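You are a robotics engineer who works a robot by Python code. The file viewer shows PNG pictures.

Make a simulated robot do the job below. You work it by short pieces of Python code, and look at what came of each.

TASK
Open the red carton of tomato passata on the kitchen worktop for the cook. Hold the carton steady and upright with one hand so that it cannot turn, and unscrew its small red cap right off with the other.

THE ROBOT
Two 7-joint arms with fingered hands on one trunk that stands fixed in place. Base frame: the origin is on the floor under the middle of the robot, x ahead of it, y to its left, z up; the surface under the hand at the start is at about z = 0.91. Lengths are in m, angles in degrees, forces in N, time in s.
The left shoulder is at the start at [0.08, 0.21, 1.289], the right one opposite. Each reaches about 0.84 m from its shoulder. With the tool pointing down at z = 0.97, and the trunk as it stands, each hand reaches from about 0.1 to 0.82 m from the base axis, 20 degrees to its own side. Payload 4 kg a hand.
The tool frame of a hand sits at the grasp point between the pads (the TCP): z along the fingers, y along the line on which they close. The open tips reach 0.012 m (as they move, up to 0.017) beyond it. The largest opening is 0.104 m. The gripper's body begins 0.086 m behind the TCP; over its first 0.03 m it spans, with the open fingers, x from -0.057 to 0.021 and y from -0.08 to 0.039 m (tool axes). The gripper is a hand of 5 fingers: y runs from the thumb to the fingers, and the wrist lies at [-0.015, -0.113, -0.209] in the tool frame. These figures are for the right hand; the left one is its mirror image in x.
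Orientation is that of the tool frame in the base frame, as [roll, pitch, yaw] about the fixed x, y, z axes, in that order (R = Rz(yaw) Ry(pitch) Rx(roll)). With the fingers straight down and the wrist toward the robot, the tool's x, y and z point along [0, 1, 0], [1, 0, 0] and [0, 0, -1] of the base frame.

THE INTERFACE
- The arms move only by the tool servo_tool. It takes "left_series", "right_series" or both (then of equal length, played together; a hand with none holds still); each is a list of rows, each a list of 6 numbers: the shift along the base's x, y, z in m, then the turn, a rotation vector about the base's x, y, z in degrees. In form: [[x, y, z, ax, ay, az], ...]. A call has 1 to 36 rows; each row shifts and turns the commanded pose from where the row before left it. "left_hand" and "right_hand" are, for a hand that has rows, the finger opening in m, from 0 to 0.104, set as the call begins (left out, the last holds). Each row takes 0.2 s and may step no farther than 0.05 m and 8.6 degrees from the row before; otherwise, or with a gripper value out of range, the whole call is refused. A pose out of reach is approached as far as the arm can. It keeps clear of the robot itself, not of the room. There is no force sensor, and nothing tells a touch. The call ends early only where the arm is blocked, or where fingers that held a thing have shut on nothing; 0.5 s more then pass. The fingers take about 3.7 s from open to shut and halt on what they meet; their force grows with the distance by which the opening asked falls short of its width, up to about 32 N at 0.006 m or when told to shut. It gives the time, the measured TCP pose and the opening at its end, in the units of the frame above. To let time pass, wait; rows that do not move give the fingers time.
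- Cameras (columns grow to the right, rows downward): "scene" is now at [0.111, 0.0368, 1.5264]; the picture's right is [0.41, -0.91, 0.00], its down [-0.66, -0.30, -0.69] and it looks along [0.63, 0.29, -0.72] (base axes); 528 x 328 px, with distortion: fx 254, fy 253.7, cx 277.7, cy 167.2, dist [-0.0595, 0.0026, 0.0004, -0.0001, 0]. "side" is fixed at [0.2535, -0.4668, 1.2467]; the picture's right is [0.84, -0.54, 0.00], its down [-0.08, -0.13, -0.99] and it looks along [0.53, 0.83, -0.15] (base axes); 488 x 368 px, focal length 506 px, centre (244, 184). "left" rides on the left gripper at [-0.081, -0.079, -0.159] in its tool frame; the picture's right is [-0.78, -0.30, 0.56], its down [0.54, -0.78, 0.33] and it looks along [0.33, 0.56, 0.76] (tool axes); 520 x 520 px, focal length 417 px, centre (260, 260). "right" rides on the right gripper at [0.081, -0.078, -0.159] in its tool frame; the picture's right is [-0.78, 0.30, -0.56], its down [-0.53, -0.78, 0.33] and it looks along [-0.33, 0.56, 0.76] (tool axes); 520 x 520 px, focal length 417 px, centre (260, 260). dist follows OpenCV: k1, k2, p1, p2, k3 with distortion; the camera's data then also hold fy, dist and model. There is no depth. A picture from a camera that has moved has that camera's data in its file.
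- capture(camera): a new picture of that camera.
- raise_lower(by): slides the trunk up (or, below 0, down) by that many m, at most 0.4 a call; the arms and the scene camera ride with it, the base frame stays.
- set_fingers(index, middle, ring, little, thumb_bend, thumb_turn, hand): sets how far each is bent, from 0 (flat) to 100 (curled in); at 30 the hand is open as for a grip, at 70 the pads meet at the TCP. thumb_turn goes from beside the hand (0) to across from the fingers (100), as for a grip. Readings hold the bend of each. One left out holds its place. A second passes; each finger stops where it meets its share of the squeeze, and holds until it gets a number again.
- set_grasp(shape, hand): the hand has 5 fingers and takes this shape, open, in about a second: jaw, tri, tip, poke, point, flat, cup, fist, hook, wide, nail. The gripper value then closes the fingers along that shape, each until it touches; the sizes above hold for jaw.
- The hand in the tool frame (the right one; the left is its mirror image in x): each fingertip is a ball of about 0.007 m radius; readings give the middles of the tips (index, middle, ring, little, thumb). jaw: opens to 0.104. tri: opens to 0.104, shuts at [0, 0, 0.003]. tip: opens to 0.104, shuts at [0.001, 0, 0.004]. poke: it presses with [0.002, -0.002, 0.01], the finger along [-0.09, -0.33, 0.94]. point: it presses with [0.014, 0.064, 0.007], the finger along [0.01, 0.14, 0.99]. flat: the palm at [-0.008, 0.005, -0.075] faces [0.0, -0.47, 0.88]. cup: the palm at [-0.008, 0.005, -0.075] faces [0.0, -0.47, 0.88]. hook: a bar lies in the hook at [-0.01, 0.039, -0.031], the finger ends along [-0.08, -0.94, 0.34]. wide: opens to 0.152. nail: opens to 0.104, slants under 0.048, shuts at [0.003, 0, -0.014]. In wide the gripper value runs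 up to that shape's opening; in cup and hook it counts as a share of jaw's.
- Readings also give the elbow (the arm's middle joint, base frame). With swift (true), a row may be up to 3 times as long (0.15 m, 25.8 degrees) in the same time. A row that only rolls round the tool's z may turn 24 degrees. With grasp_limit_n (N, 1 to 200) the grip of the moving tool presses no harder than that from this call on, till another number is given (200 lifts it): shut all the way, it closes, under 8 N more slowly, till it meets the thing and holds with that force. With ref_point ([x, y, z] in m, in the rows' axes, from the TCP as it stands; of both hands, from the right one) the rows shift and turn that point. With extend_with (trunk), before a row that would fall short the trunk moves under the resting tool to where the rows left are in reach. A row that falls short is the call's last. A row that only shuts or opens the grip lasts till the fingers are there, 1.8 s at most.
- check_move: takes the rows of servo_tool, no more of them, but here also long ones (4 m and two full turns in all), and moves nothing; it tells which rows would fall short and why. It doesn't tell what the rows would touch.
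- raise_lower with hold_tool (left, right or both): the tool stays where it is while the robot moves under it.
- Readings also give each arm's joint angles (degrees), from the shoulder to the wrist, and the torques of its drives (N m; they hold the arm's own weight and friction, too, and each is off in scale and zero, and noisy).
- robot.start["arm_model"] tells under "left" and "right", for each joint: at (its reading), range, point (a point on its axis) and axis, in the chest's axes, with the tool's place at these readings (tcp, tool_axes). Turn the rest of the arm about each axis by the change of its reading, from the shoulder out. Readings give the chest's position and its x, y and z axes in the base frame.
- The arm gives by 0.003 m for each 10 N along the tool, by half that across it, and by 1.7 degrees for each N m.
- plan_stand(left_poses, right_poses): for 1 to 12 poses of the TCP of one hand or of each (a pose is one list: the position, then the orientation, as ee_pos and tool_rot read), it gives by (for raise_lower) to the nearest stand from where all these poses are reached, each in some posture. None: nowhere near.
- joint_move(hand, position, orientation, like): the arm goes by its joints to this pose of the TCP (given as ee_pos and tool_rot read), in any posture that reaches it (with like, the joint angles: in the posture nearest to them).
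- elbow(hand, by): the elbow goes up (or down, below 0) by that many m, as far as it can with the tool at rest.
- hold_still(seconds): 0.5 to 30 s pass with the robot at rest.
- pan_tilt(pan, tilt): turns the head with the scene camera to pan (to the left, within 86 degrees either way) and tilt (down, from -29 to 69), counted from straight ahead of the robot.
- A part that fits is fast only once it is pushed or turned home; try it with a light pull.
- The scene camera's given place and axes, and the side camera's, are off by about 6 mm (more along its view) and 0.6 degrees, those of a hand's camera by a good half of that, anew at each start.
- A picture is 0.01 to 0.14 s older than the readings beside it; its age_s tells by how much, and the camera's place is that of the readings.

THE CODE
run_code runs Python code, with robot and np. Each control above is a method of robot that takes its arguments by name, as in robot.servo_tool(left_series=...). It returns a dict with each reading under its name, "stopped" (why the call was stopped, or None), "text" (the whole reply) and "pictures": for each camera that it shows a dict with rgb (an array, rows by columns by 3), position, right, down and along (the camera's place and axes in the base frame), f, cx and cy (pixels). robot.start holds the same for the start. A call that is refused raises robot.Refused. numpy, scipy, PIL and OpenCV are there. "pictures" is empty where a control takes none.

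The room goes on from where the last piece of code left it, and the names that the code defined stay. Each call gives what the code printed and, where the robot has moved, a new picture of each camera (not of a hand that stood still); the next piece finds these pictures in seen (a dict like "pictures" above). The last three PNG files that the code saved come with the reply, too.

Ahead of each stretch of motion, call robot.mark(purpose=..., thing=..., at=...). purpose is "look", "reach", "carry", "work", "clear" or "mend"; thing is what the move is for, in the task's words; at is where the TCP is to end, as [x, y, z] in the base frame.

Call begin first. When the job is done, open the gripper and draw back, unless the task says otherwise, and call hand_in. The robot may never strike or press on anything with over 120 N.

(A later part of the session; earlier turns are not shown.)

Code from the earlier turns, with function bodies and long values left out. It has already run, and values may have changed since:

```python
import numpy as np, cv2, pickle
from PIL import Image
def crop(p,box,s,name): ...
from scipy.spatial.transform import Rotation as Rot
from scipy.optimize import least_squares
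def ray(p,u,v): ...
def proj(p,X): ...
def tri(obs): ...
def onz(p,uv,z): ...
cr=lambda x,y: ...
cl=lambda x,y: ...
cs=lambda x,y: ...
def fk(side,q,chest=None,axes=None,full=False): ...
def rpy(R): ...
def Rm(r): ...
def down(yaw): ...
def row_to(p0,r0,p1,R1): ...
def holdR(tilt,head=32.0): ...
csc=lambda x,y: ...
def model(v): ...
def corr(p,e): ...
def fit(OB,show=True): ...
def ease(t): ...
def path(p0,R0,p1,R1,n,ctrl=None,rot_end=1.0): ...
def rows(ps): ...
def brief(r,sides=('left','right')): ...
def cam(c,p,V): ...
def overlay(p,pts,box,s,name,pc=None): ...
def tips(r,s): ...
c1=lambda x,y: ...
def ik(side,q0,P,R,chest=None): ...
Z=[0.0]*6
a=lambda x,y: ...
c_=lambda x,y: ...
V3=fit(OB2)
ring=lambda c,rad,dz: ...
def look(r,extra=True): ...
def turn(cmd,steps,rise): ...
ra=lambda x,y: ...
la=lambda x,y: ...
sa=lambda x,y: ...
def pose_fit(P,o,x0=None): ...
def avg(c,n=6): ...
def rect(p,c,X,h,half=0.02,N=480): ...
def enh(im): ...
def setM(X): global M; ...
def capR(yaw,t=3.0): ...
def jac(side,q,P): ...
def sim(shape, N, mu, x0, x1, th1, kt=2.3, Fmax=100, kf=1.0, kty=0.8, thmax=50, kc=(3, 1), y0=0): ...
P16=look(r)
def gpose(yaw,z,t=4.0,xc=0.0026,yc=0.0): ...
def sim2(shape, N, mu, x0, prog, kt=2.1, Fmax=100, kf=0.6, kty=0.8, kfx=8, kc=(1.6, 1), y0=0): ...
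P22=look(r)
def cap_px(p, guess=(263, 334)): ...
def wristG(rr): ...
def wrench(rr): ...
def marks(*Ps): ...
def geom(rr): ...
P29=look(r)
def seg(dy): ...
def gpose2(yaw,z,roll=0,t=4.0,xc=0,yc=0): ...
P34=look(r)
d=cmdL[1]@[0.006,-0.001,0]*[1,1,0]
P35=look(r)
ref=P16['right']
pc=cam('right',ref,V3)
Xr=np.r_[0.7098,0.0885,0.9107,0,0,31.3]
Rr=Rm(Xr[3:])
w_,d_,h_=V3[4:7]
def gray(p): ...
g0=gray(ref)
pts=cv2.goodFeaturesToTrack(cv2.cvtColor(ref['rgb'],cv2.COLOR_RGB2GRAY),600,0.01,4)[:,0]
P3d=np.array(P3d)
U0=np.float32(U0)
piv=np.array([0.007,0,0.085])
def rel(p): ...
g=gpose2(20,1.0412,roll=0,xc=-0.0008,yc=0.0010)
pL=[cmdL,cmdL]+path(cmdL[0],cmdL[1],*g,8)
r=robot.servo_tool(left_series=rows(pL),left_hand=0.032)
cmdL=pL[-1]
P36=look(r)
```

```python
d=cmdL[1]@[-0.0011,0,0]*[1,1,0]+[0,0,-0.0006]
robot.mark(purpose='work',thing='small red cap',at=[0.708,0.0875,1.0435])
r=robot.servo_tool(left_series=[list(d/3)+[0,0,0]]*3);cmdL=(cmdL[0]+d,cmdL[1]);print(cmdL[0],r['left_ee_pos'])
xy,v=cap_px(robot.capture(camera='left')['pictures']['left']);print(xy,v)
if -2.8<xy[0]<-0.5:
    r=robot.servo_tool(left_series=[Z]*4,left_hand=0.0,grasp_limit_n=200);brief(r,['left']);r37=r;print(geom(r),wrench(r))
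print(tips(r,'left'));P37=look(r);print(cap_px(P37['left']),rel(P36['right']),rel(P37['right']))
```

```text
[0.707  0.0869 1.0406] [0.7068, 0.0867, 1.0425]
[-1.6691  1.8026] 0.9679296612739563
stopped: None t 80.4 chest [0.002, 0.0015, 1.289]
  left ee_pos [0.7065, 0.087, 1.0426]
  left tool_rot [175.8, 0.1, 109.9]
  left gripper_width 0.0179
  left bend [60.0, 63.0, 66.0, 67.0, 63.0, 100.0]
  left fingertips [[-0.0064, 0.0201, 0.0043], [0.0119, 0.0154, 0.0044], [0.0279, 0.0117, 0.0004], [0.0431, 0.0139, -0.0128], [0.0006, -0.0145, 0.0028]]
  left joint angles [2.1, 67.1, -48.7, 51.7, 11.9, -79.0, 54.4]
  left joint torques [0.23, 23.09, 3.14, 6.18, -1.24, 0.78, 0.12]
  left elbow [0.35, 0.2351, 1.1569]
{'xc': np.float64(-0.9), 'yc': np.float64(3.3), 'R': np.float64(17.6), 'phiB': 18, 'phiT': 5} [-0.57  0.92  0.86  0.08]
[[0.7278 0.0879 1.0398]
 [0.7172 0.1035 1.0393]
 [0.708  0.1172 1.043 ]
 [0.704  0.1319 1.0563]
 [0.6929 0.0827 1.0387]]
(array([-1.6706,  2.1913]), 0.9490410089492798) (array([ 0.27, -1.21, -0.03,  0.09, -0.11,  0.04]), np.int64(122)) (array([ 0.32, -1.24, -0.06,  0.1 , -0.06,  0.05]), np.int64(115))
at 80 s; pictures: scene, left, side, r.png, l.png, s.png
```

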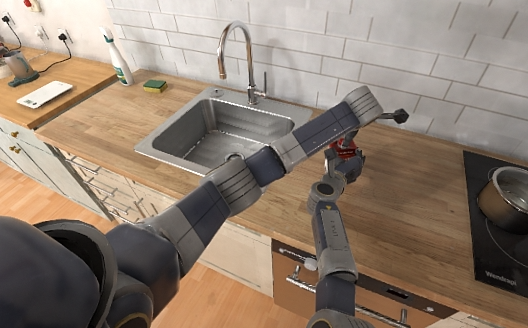

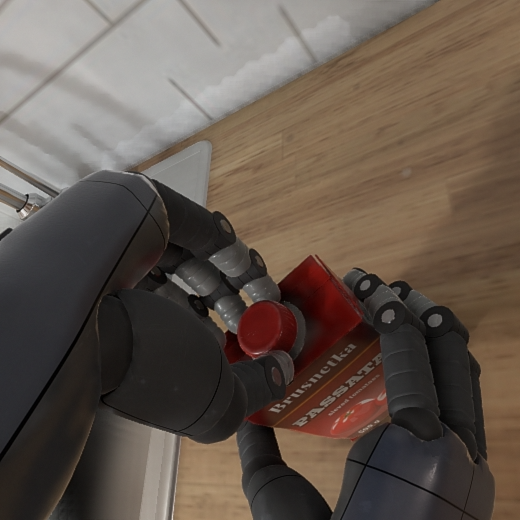

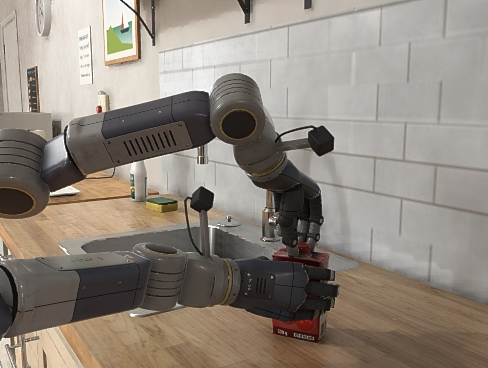

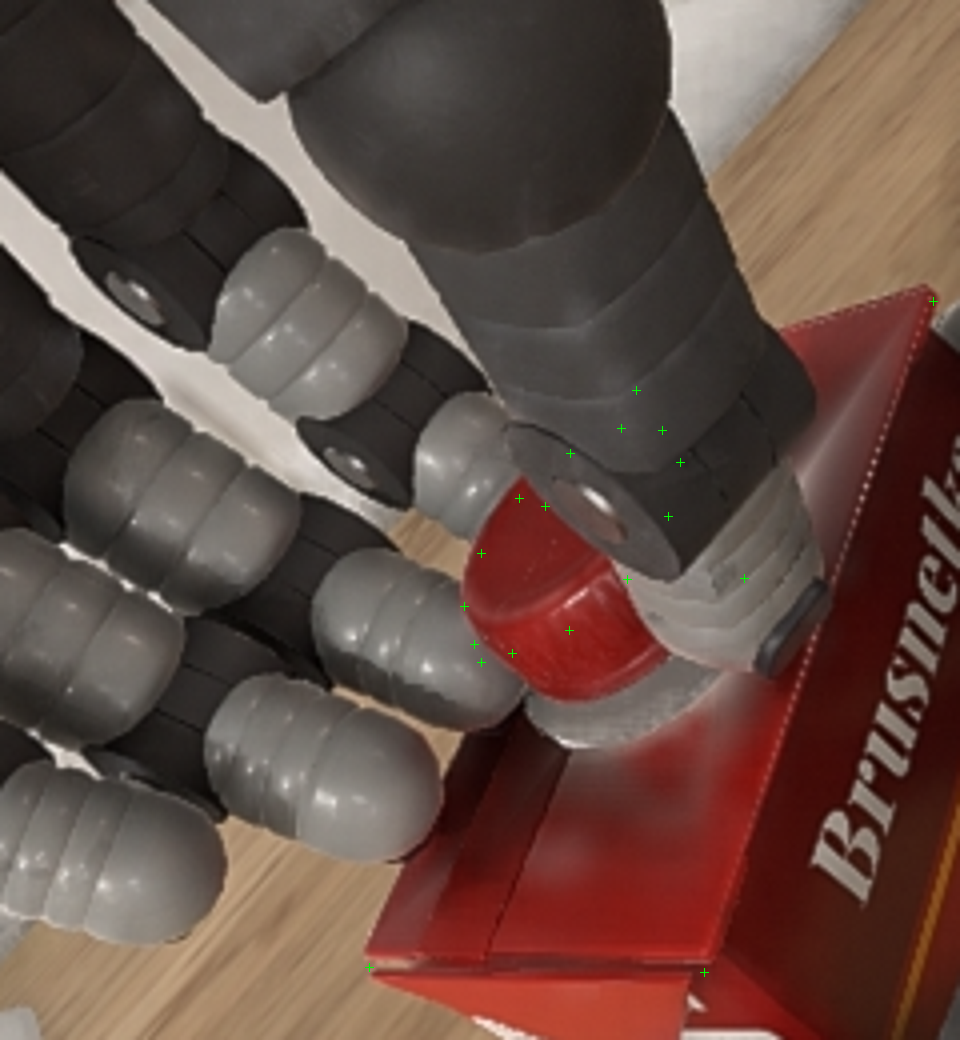

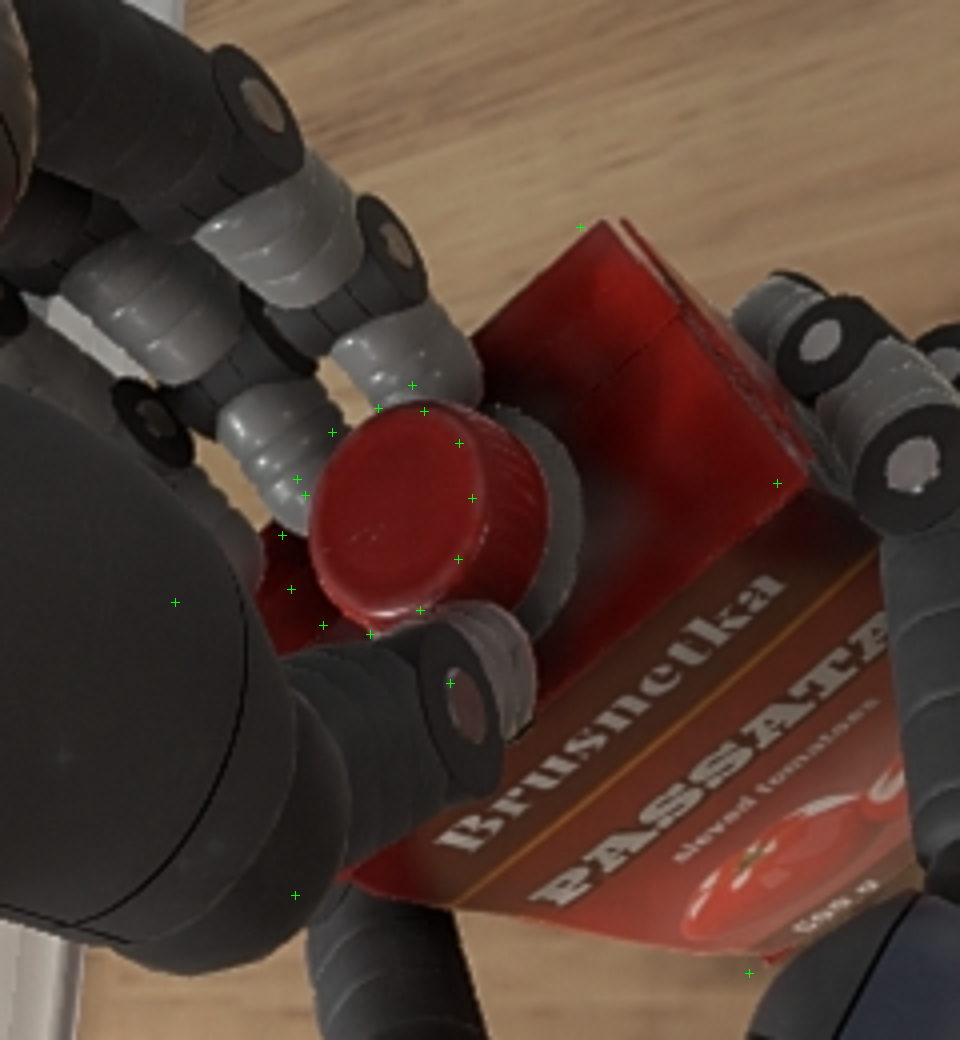

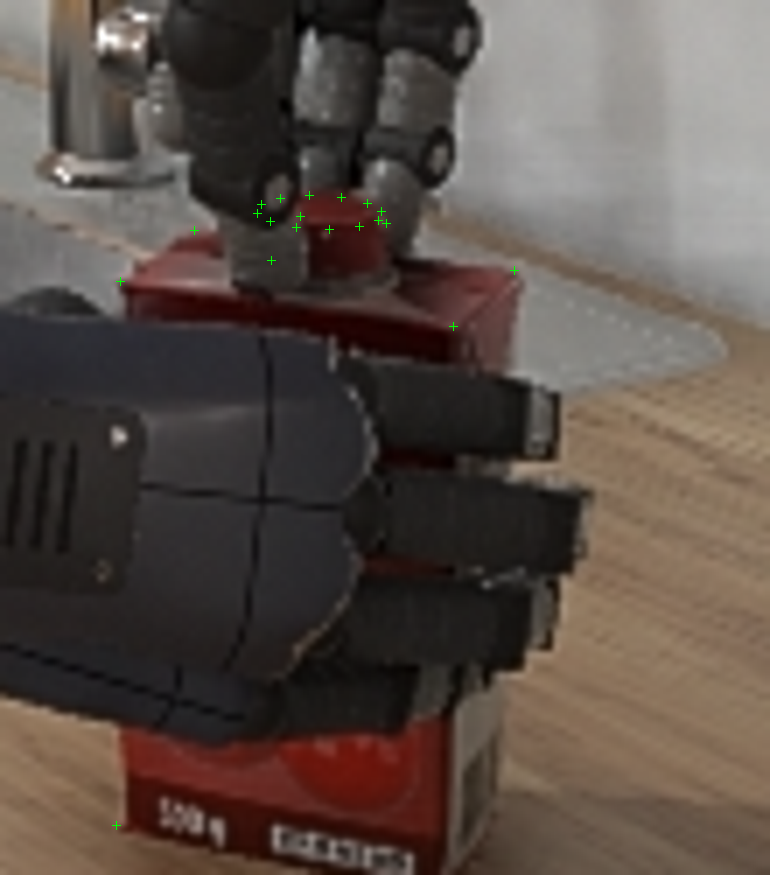

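```python
AX=(cmdL[0]+cmdL[1]@[-0.0009,0.003,0.0035])*[1,1,0];z1=cmdL[0][2]
pL=[cmdL]+[gpose2(20+10*s,z1,xc=-0.0009+0.002*s,yc=0.003-0.001*s) for s in(0.25,0.7,1)]
r=robot.servo_tool(left_series=rows(pL));cmdL=pL[-1];r38=r
print(r['left_fingertips'],r['left_gripper_width'],geom(r),wrench(r),rel(robot.capture(camera='right')['pictures']['right']))
r=robot.set_fingers(thumb_turn=100,hand='left');brief(r);r39=r;print(geom(r),wrench(r))
print(tips(r,'left'));P39=look(r);print(cap_px(P39['left']),rel(P39['right']));marks(P37,P39)
```

```text
[[-0.0058, 0.0176, 0.0039], [0.0121, 0.017, 0.0048], [0.0279, 0.0117, 0.0004], [0.0431, 0.0139, -0.0128], [0.0016, -0.0147, 0.0019]] 0.016 {'xc': np.float64(2.7), 'yc': np.float64(2.7), 'R': np.float64(17.1), 'phiB': 30, 'phiT': -3} [-1.86  1.65 -0.44  0.11] (array([ 0.3 , -1.25, -0.04,  0.09, -0.03,  0.19]), np.int64(113))
stopped: None t 82.5 chest [0.002, 0.0015, 1.289]
  left ee_pos [0.7093, 0.0851, 1.0421]
  left tool_rot [176.0, 0.0, 119.7]
  left gripper_width 0.0193
  left bend [61.0, 62.0, 66.0, 67.0, 63.0, 100.0]
  left fingertips [[-0.0058, 0.0176, 0.0039], [0.0109, 0.0171, 0.0051], [0.0279, 0.0117, 0.0004], [0.0431, 0.0139, -0.0128], [-0.0001, -0.0147, 0.0015]]
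  left joint angles [-2.3, 69.5, -48.1, 45.5, 8.4, -82.9, 63.4]
  left joint torques [-0.13, 23.57, 2.76, 6.4, -1.06, 0.92, 0.29]
  left elbow [0.3583, 0.2133, 1.1709]
  right ee_pos [0.7153, 0.0908, 0.9966]
  right tool_rot [179.7, -73.1, 31.2]
  right gripper_width 0.0652
  right bend [44.0, 43.0, 43.0, 47.0, 47.0, 99.0]
  right fingertips [[0.0068, 0.0404, 0.0035], [-0.0112, 0.0422, 0.0042], [-0.0283, 0.0429, -0.0002], [-0.042, 0.0391, -0.012], [0.0001, -0.0406, 0.003]]
  right joint angles [-52.1, 49.1, 46.8, 39.3, -115.7, -30.8, 167.8]
  right joint torques [-1.44, 11.48, -1.73, 4.62, -0.28, 0.43, -0.04]
  right elbow [0.2031, -0.0282, 1.0803]
{'xc': np.float64(2.1), 'yc': np.float64(2.5), 'R': np.float64(17.0), 'phiB': 28, 'phiT': -7} [-2.8   1.42 -0.87  0.22]
[[0.7277 0.0889 1.0394]
 [0.719  0.1032 1.0382]
 [0.7056 0.1151 1.0425]
 [0.6992 0.129  1.0558]
 [0.6967 0.0778 1.0396]]
(array([-0.865 ,  1.5918]), 0.9382541179656982) (array([ 0.33, -1.35, -0.15,  0.14,  0.03,  0.38]), np.int64(109))
at 83 s; pictures: scene, left, side, l.png, s.png, m.png
```

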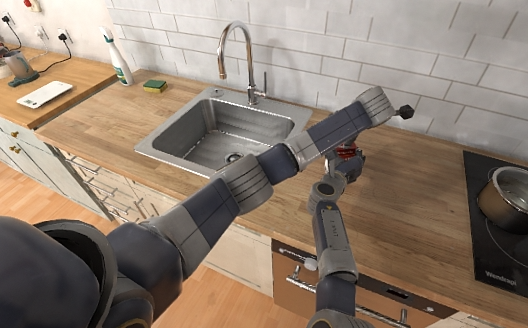

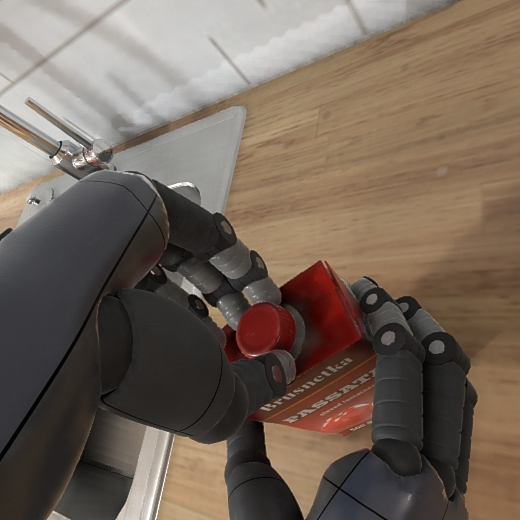

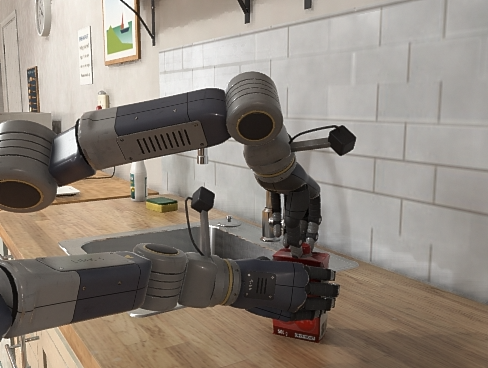

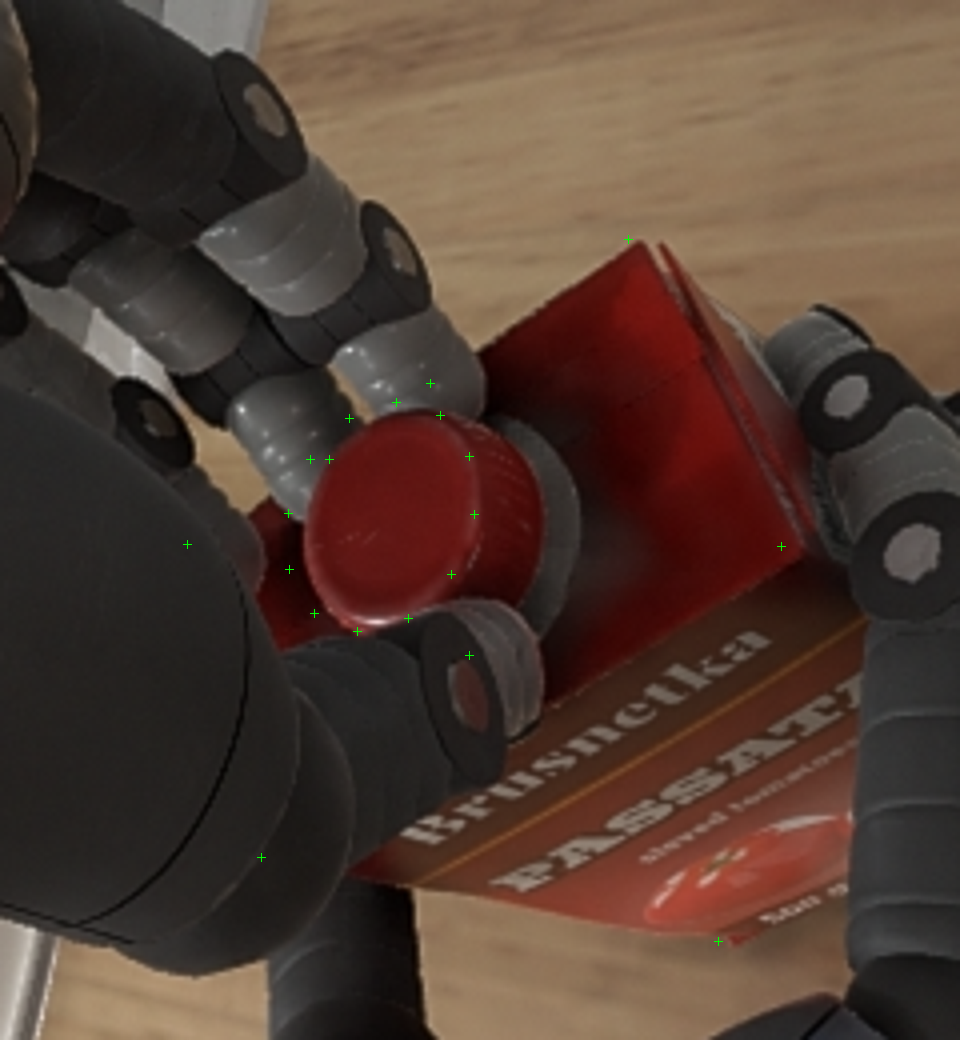

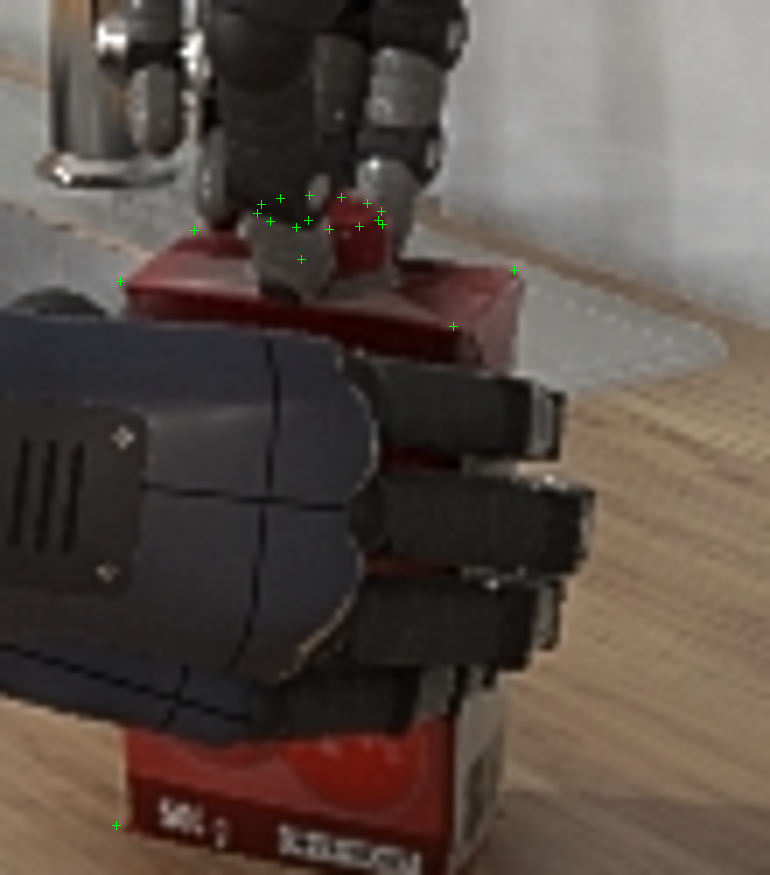

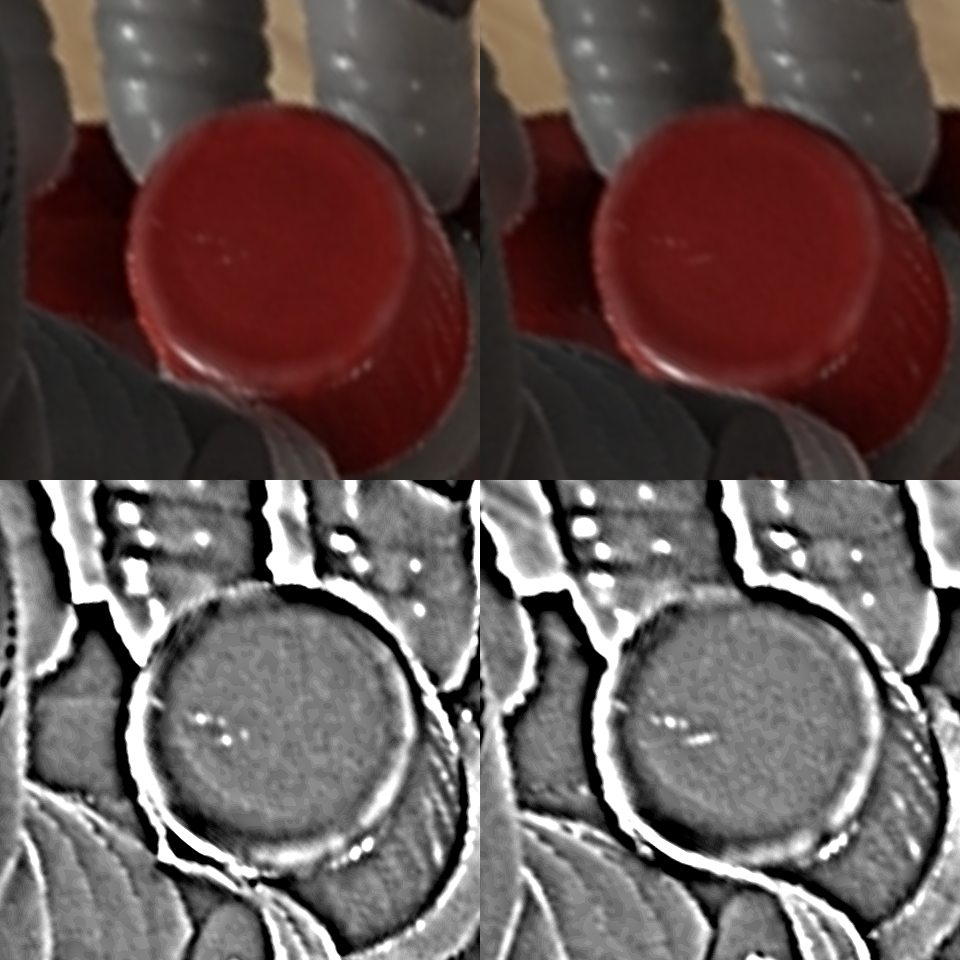

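```python
import inspect
P={c:robot.capture(camera=c)['pictures'][c] for c in ('left','right','side','scene')}
Image.fromarray(np.hstack([P['left']['rgb'],P['right']['rgb']])).resize((1560,780),Image.BICUBIC).save('a.png')
Image.fromarray(P['side']['rgb']).resize((976,736),Image.BICUBIC).save('b.png')
marks(P22,P39,P)
```

```text
at 83 s; pictures: a.png, b.png, m.png
```

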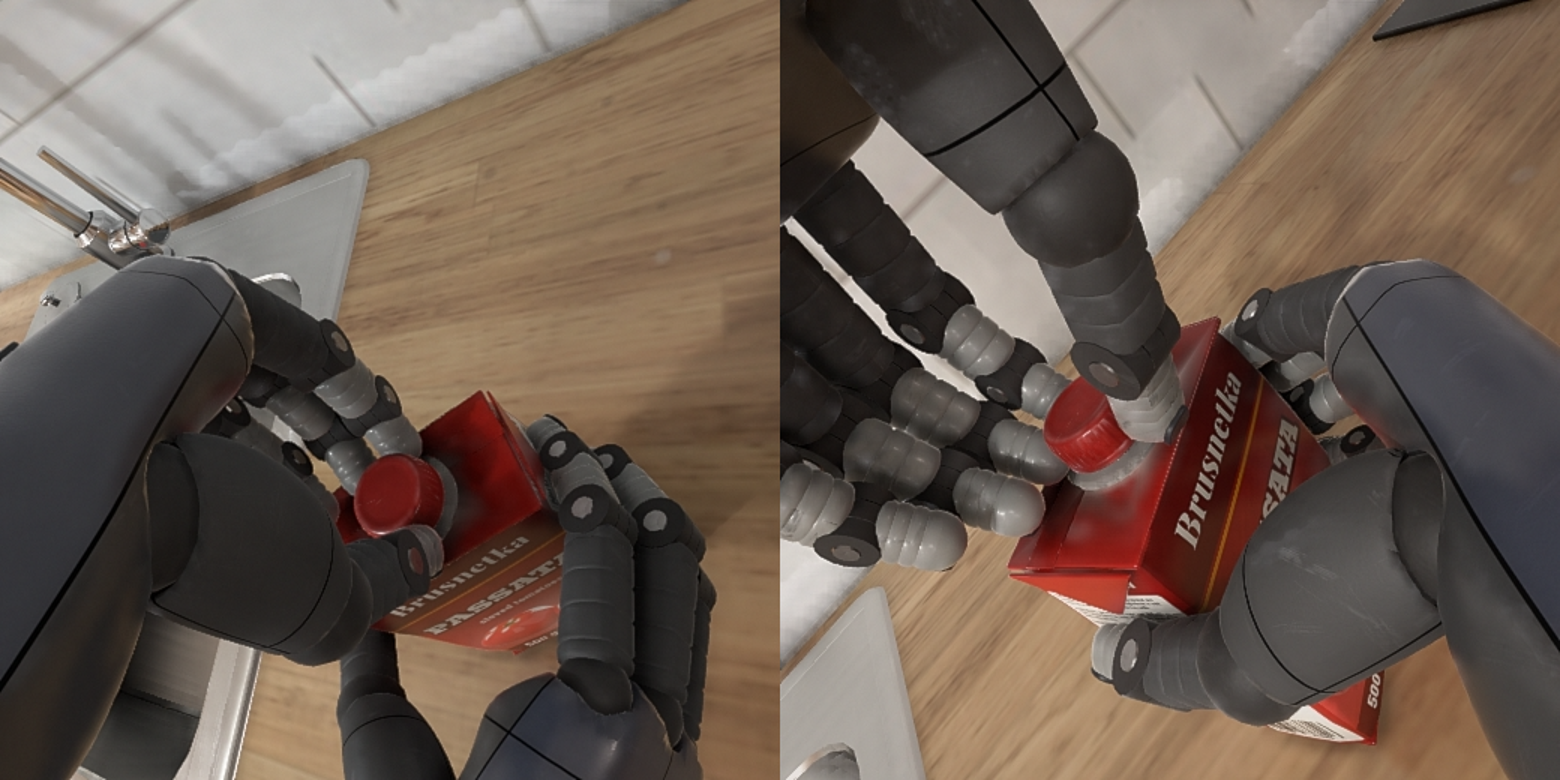

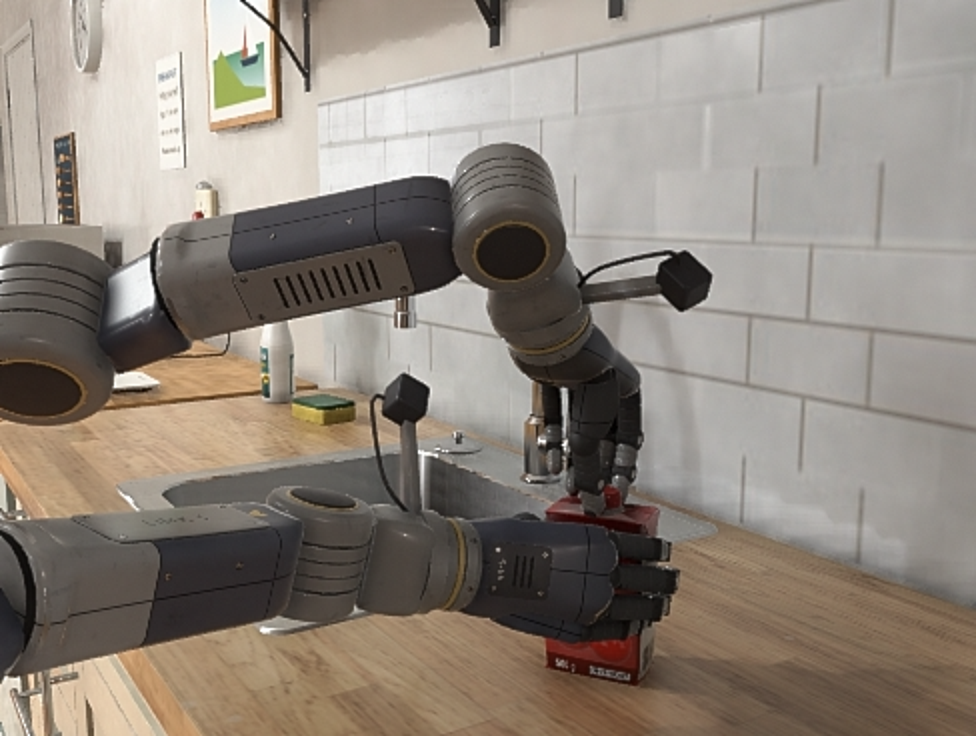

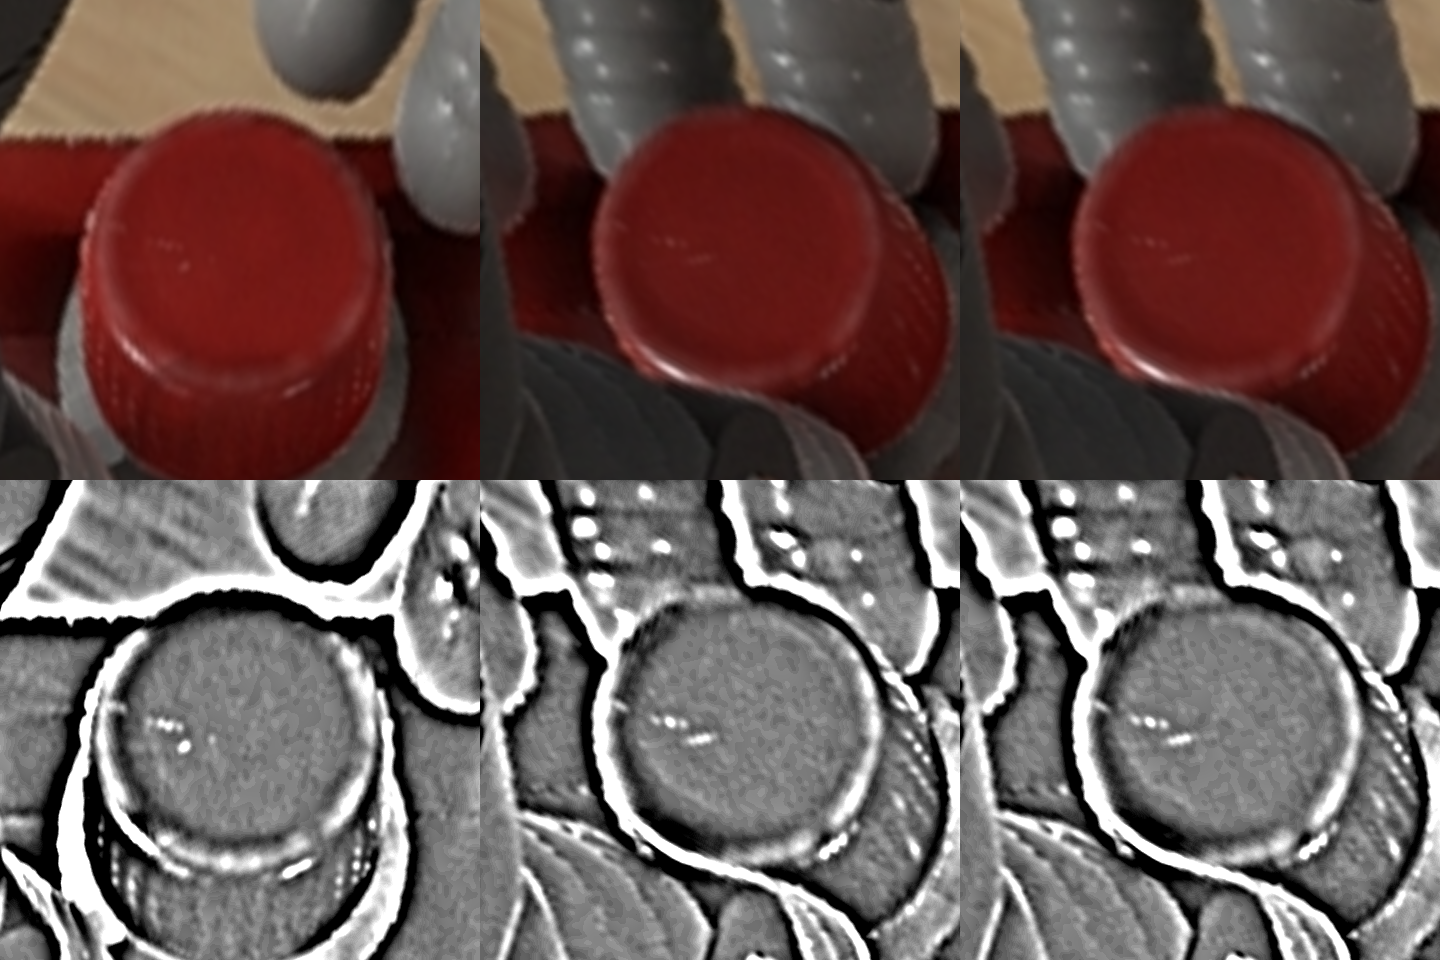

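```python
def rep(r,*prev):
    P=look(r); print(r['stopped'],r['time'],r['left_ee_pos'],r['left_tool_rot'],r['left_bend'])
    print(np.array(r['left_fingertips'])*1000)
    print('geom',geom(r),'wrench',wrench(r),'cap_px',cap_px(P['left']),'rel',rel(P['right']))
    print('R',r['right_ee_pos'],r['right_tool_rot'],r['right_joint torques'])
    marks(*prev,P); return P
ps=turn(cmdL,[4,5,4],0.0)
robot.mark(purpose="work",thing="red cap",at=[float(v) for v in ps[-1][0]])
r40=robot.servo_tool(left_series=rows(ps)); cmdL=ps[-1]
P40=rep(r40,P22,P39)
```

```text
None 83.6 [0.71, 0.0847, 1.0424] [175.9, 0.0, 132.5] [62.0, 61.0, 66.0, 67.0, 63.0, 100.0]
[[ -6.7  16.9   4.1]
 [ 10.1  18.    4.3]
 [ 27.9  11.7   0.4]
 [ 43.1  13.9 -12.8]
 [  4.  -14.8   2.1]]
geom {'xc': np.float64(2.7), 'yc': np.float64(2.6), 'R': np.float64(17.1), 'phiB': 33, 'phiT': 4} wrench [-2.65  1.55  0.7   0.28] cap_px (array([0.0998, 1.3389]), 0.9375003576278687) rel (array([ 0.28, -1.35, -0.23,  0.31,  0.29,  0.39]), np.int64(113))
R [0.715, 0.0915, 0.9962] [179.0, -73.3, 32.2] [-0.82, 11.89, -1.52, 3.92, -0.21, 0.06, 0.07]
at 84 s; pictures: scene, left, side, l.png, s.png, m.png
```

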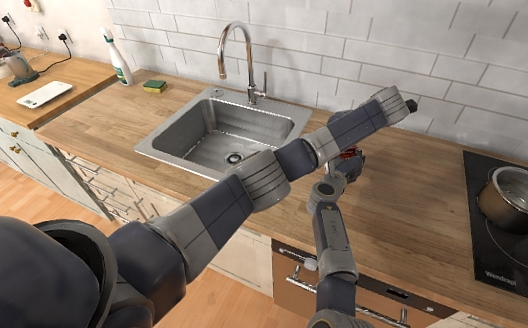

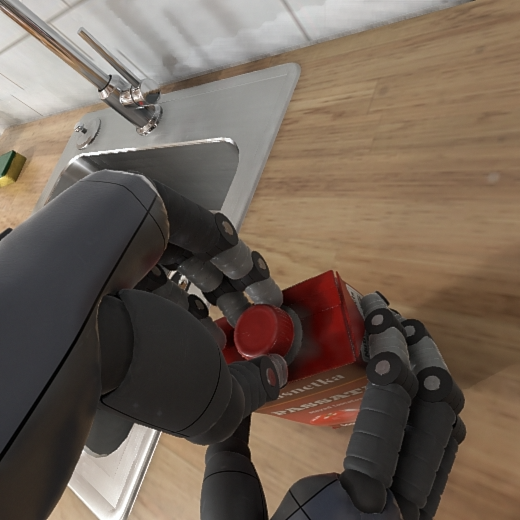

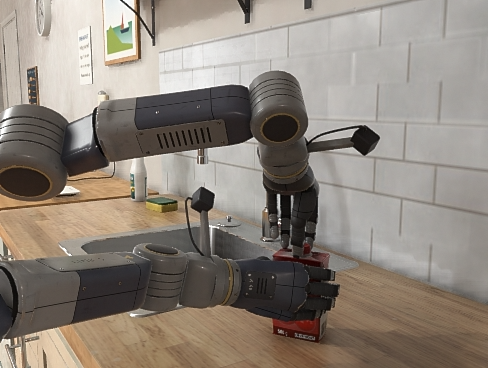

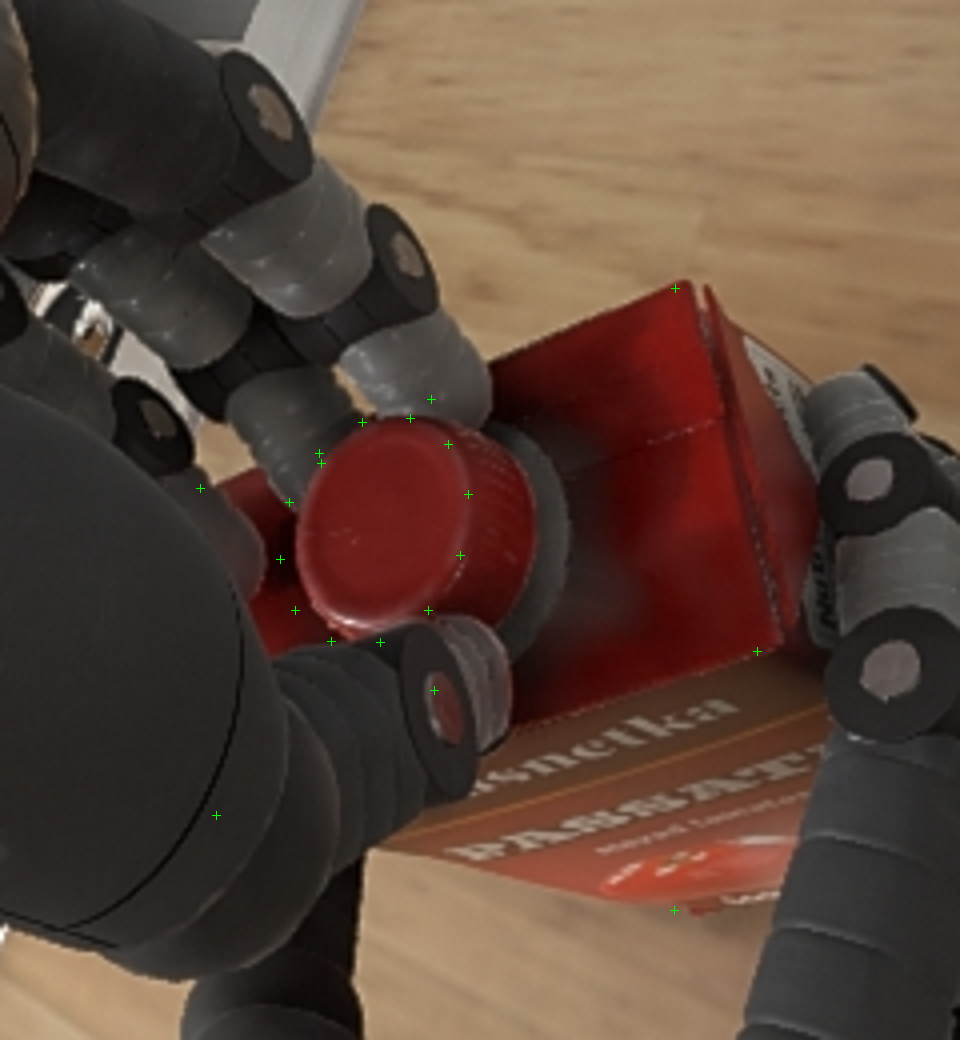

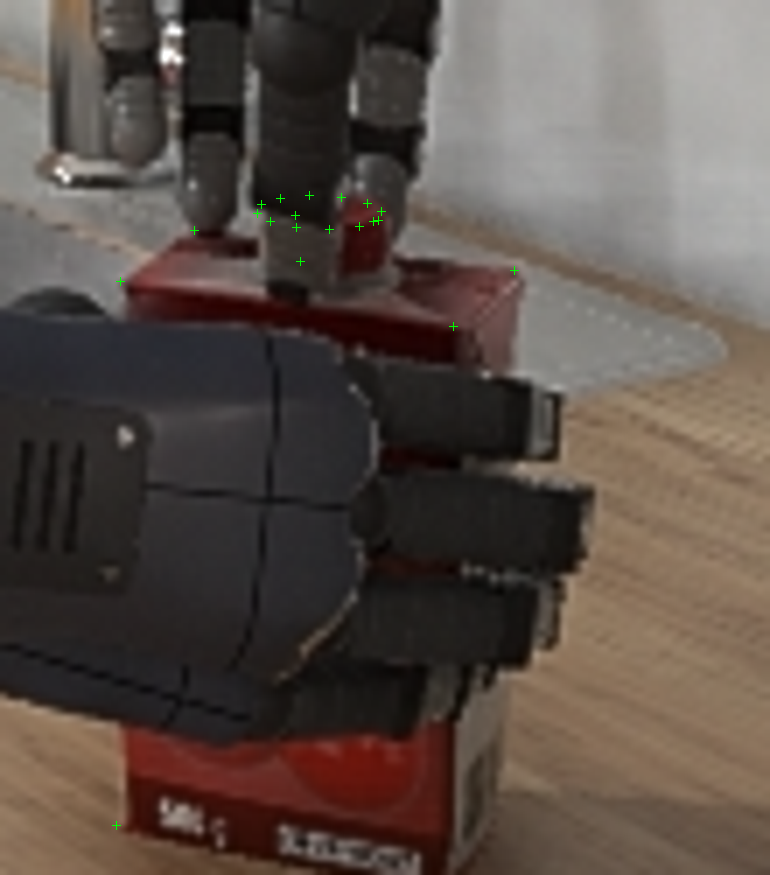

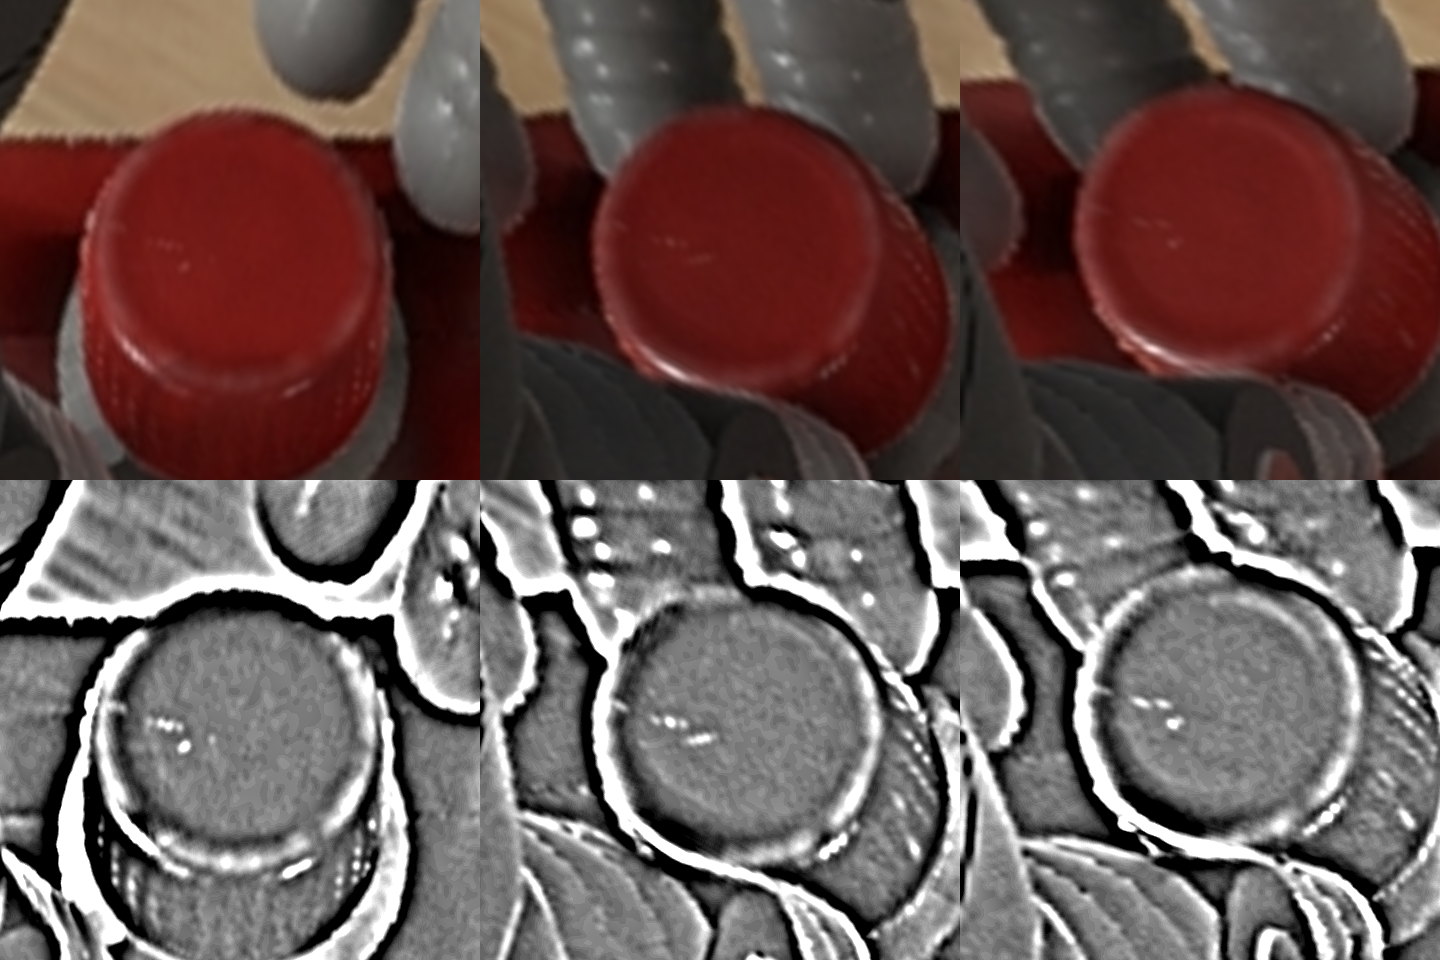

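```python
r41=robot.set_fingers(middle=95,hand='left')
P41=rep(r41,P22,P40)
```

```text
None 84.9 [0.7122, 0.0877, 1.044] [175.8, 0.1, 133.0] [71.0, 70.0, 66.0, 67.0, 77.0, 94.0]
[[ -5.1   5.9   1.2]
 [ 11.6   7.8   1.8]
 [ 27.9  11.7   0.4]
 [ 43.1  13.9 -12.8]
 [-16.9  16.7 -12.9]]
geom {'xc': np.float64(-37855.1), 'yc': np.float64(-128160.2), 'R': np.float64(133642.6), 'phiB': -16, 'phiT': 164} wrench [ 0.3  -5.43 -2.73  0.07] cap_px (array([ -8.3857, -15.7571]), 0.8842871189117432) rel (array([-0.72, -0.89, -0.25,  0.38, -6.07, -0.72]), np.int64(57))
R [0.7147, 0.0907, 0.9985] [178.5, -73.6, 32.3] [-0.06, 11.75, -1.21, 2.88, -0.01, 0.85, -0.15]
at 85 s; pictures: scene, left, side, l.png, s.png, m.png
```

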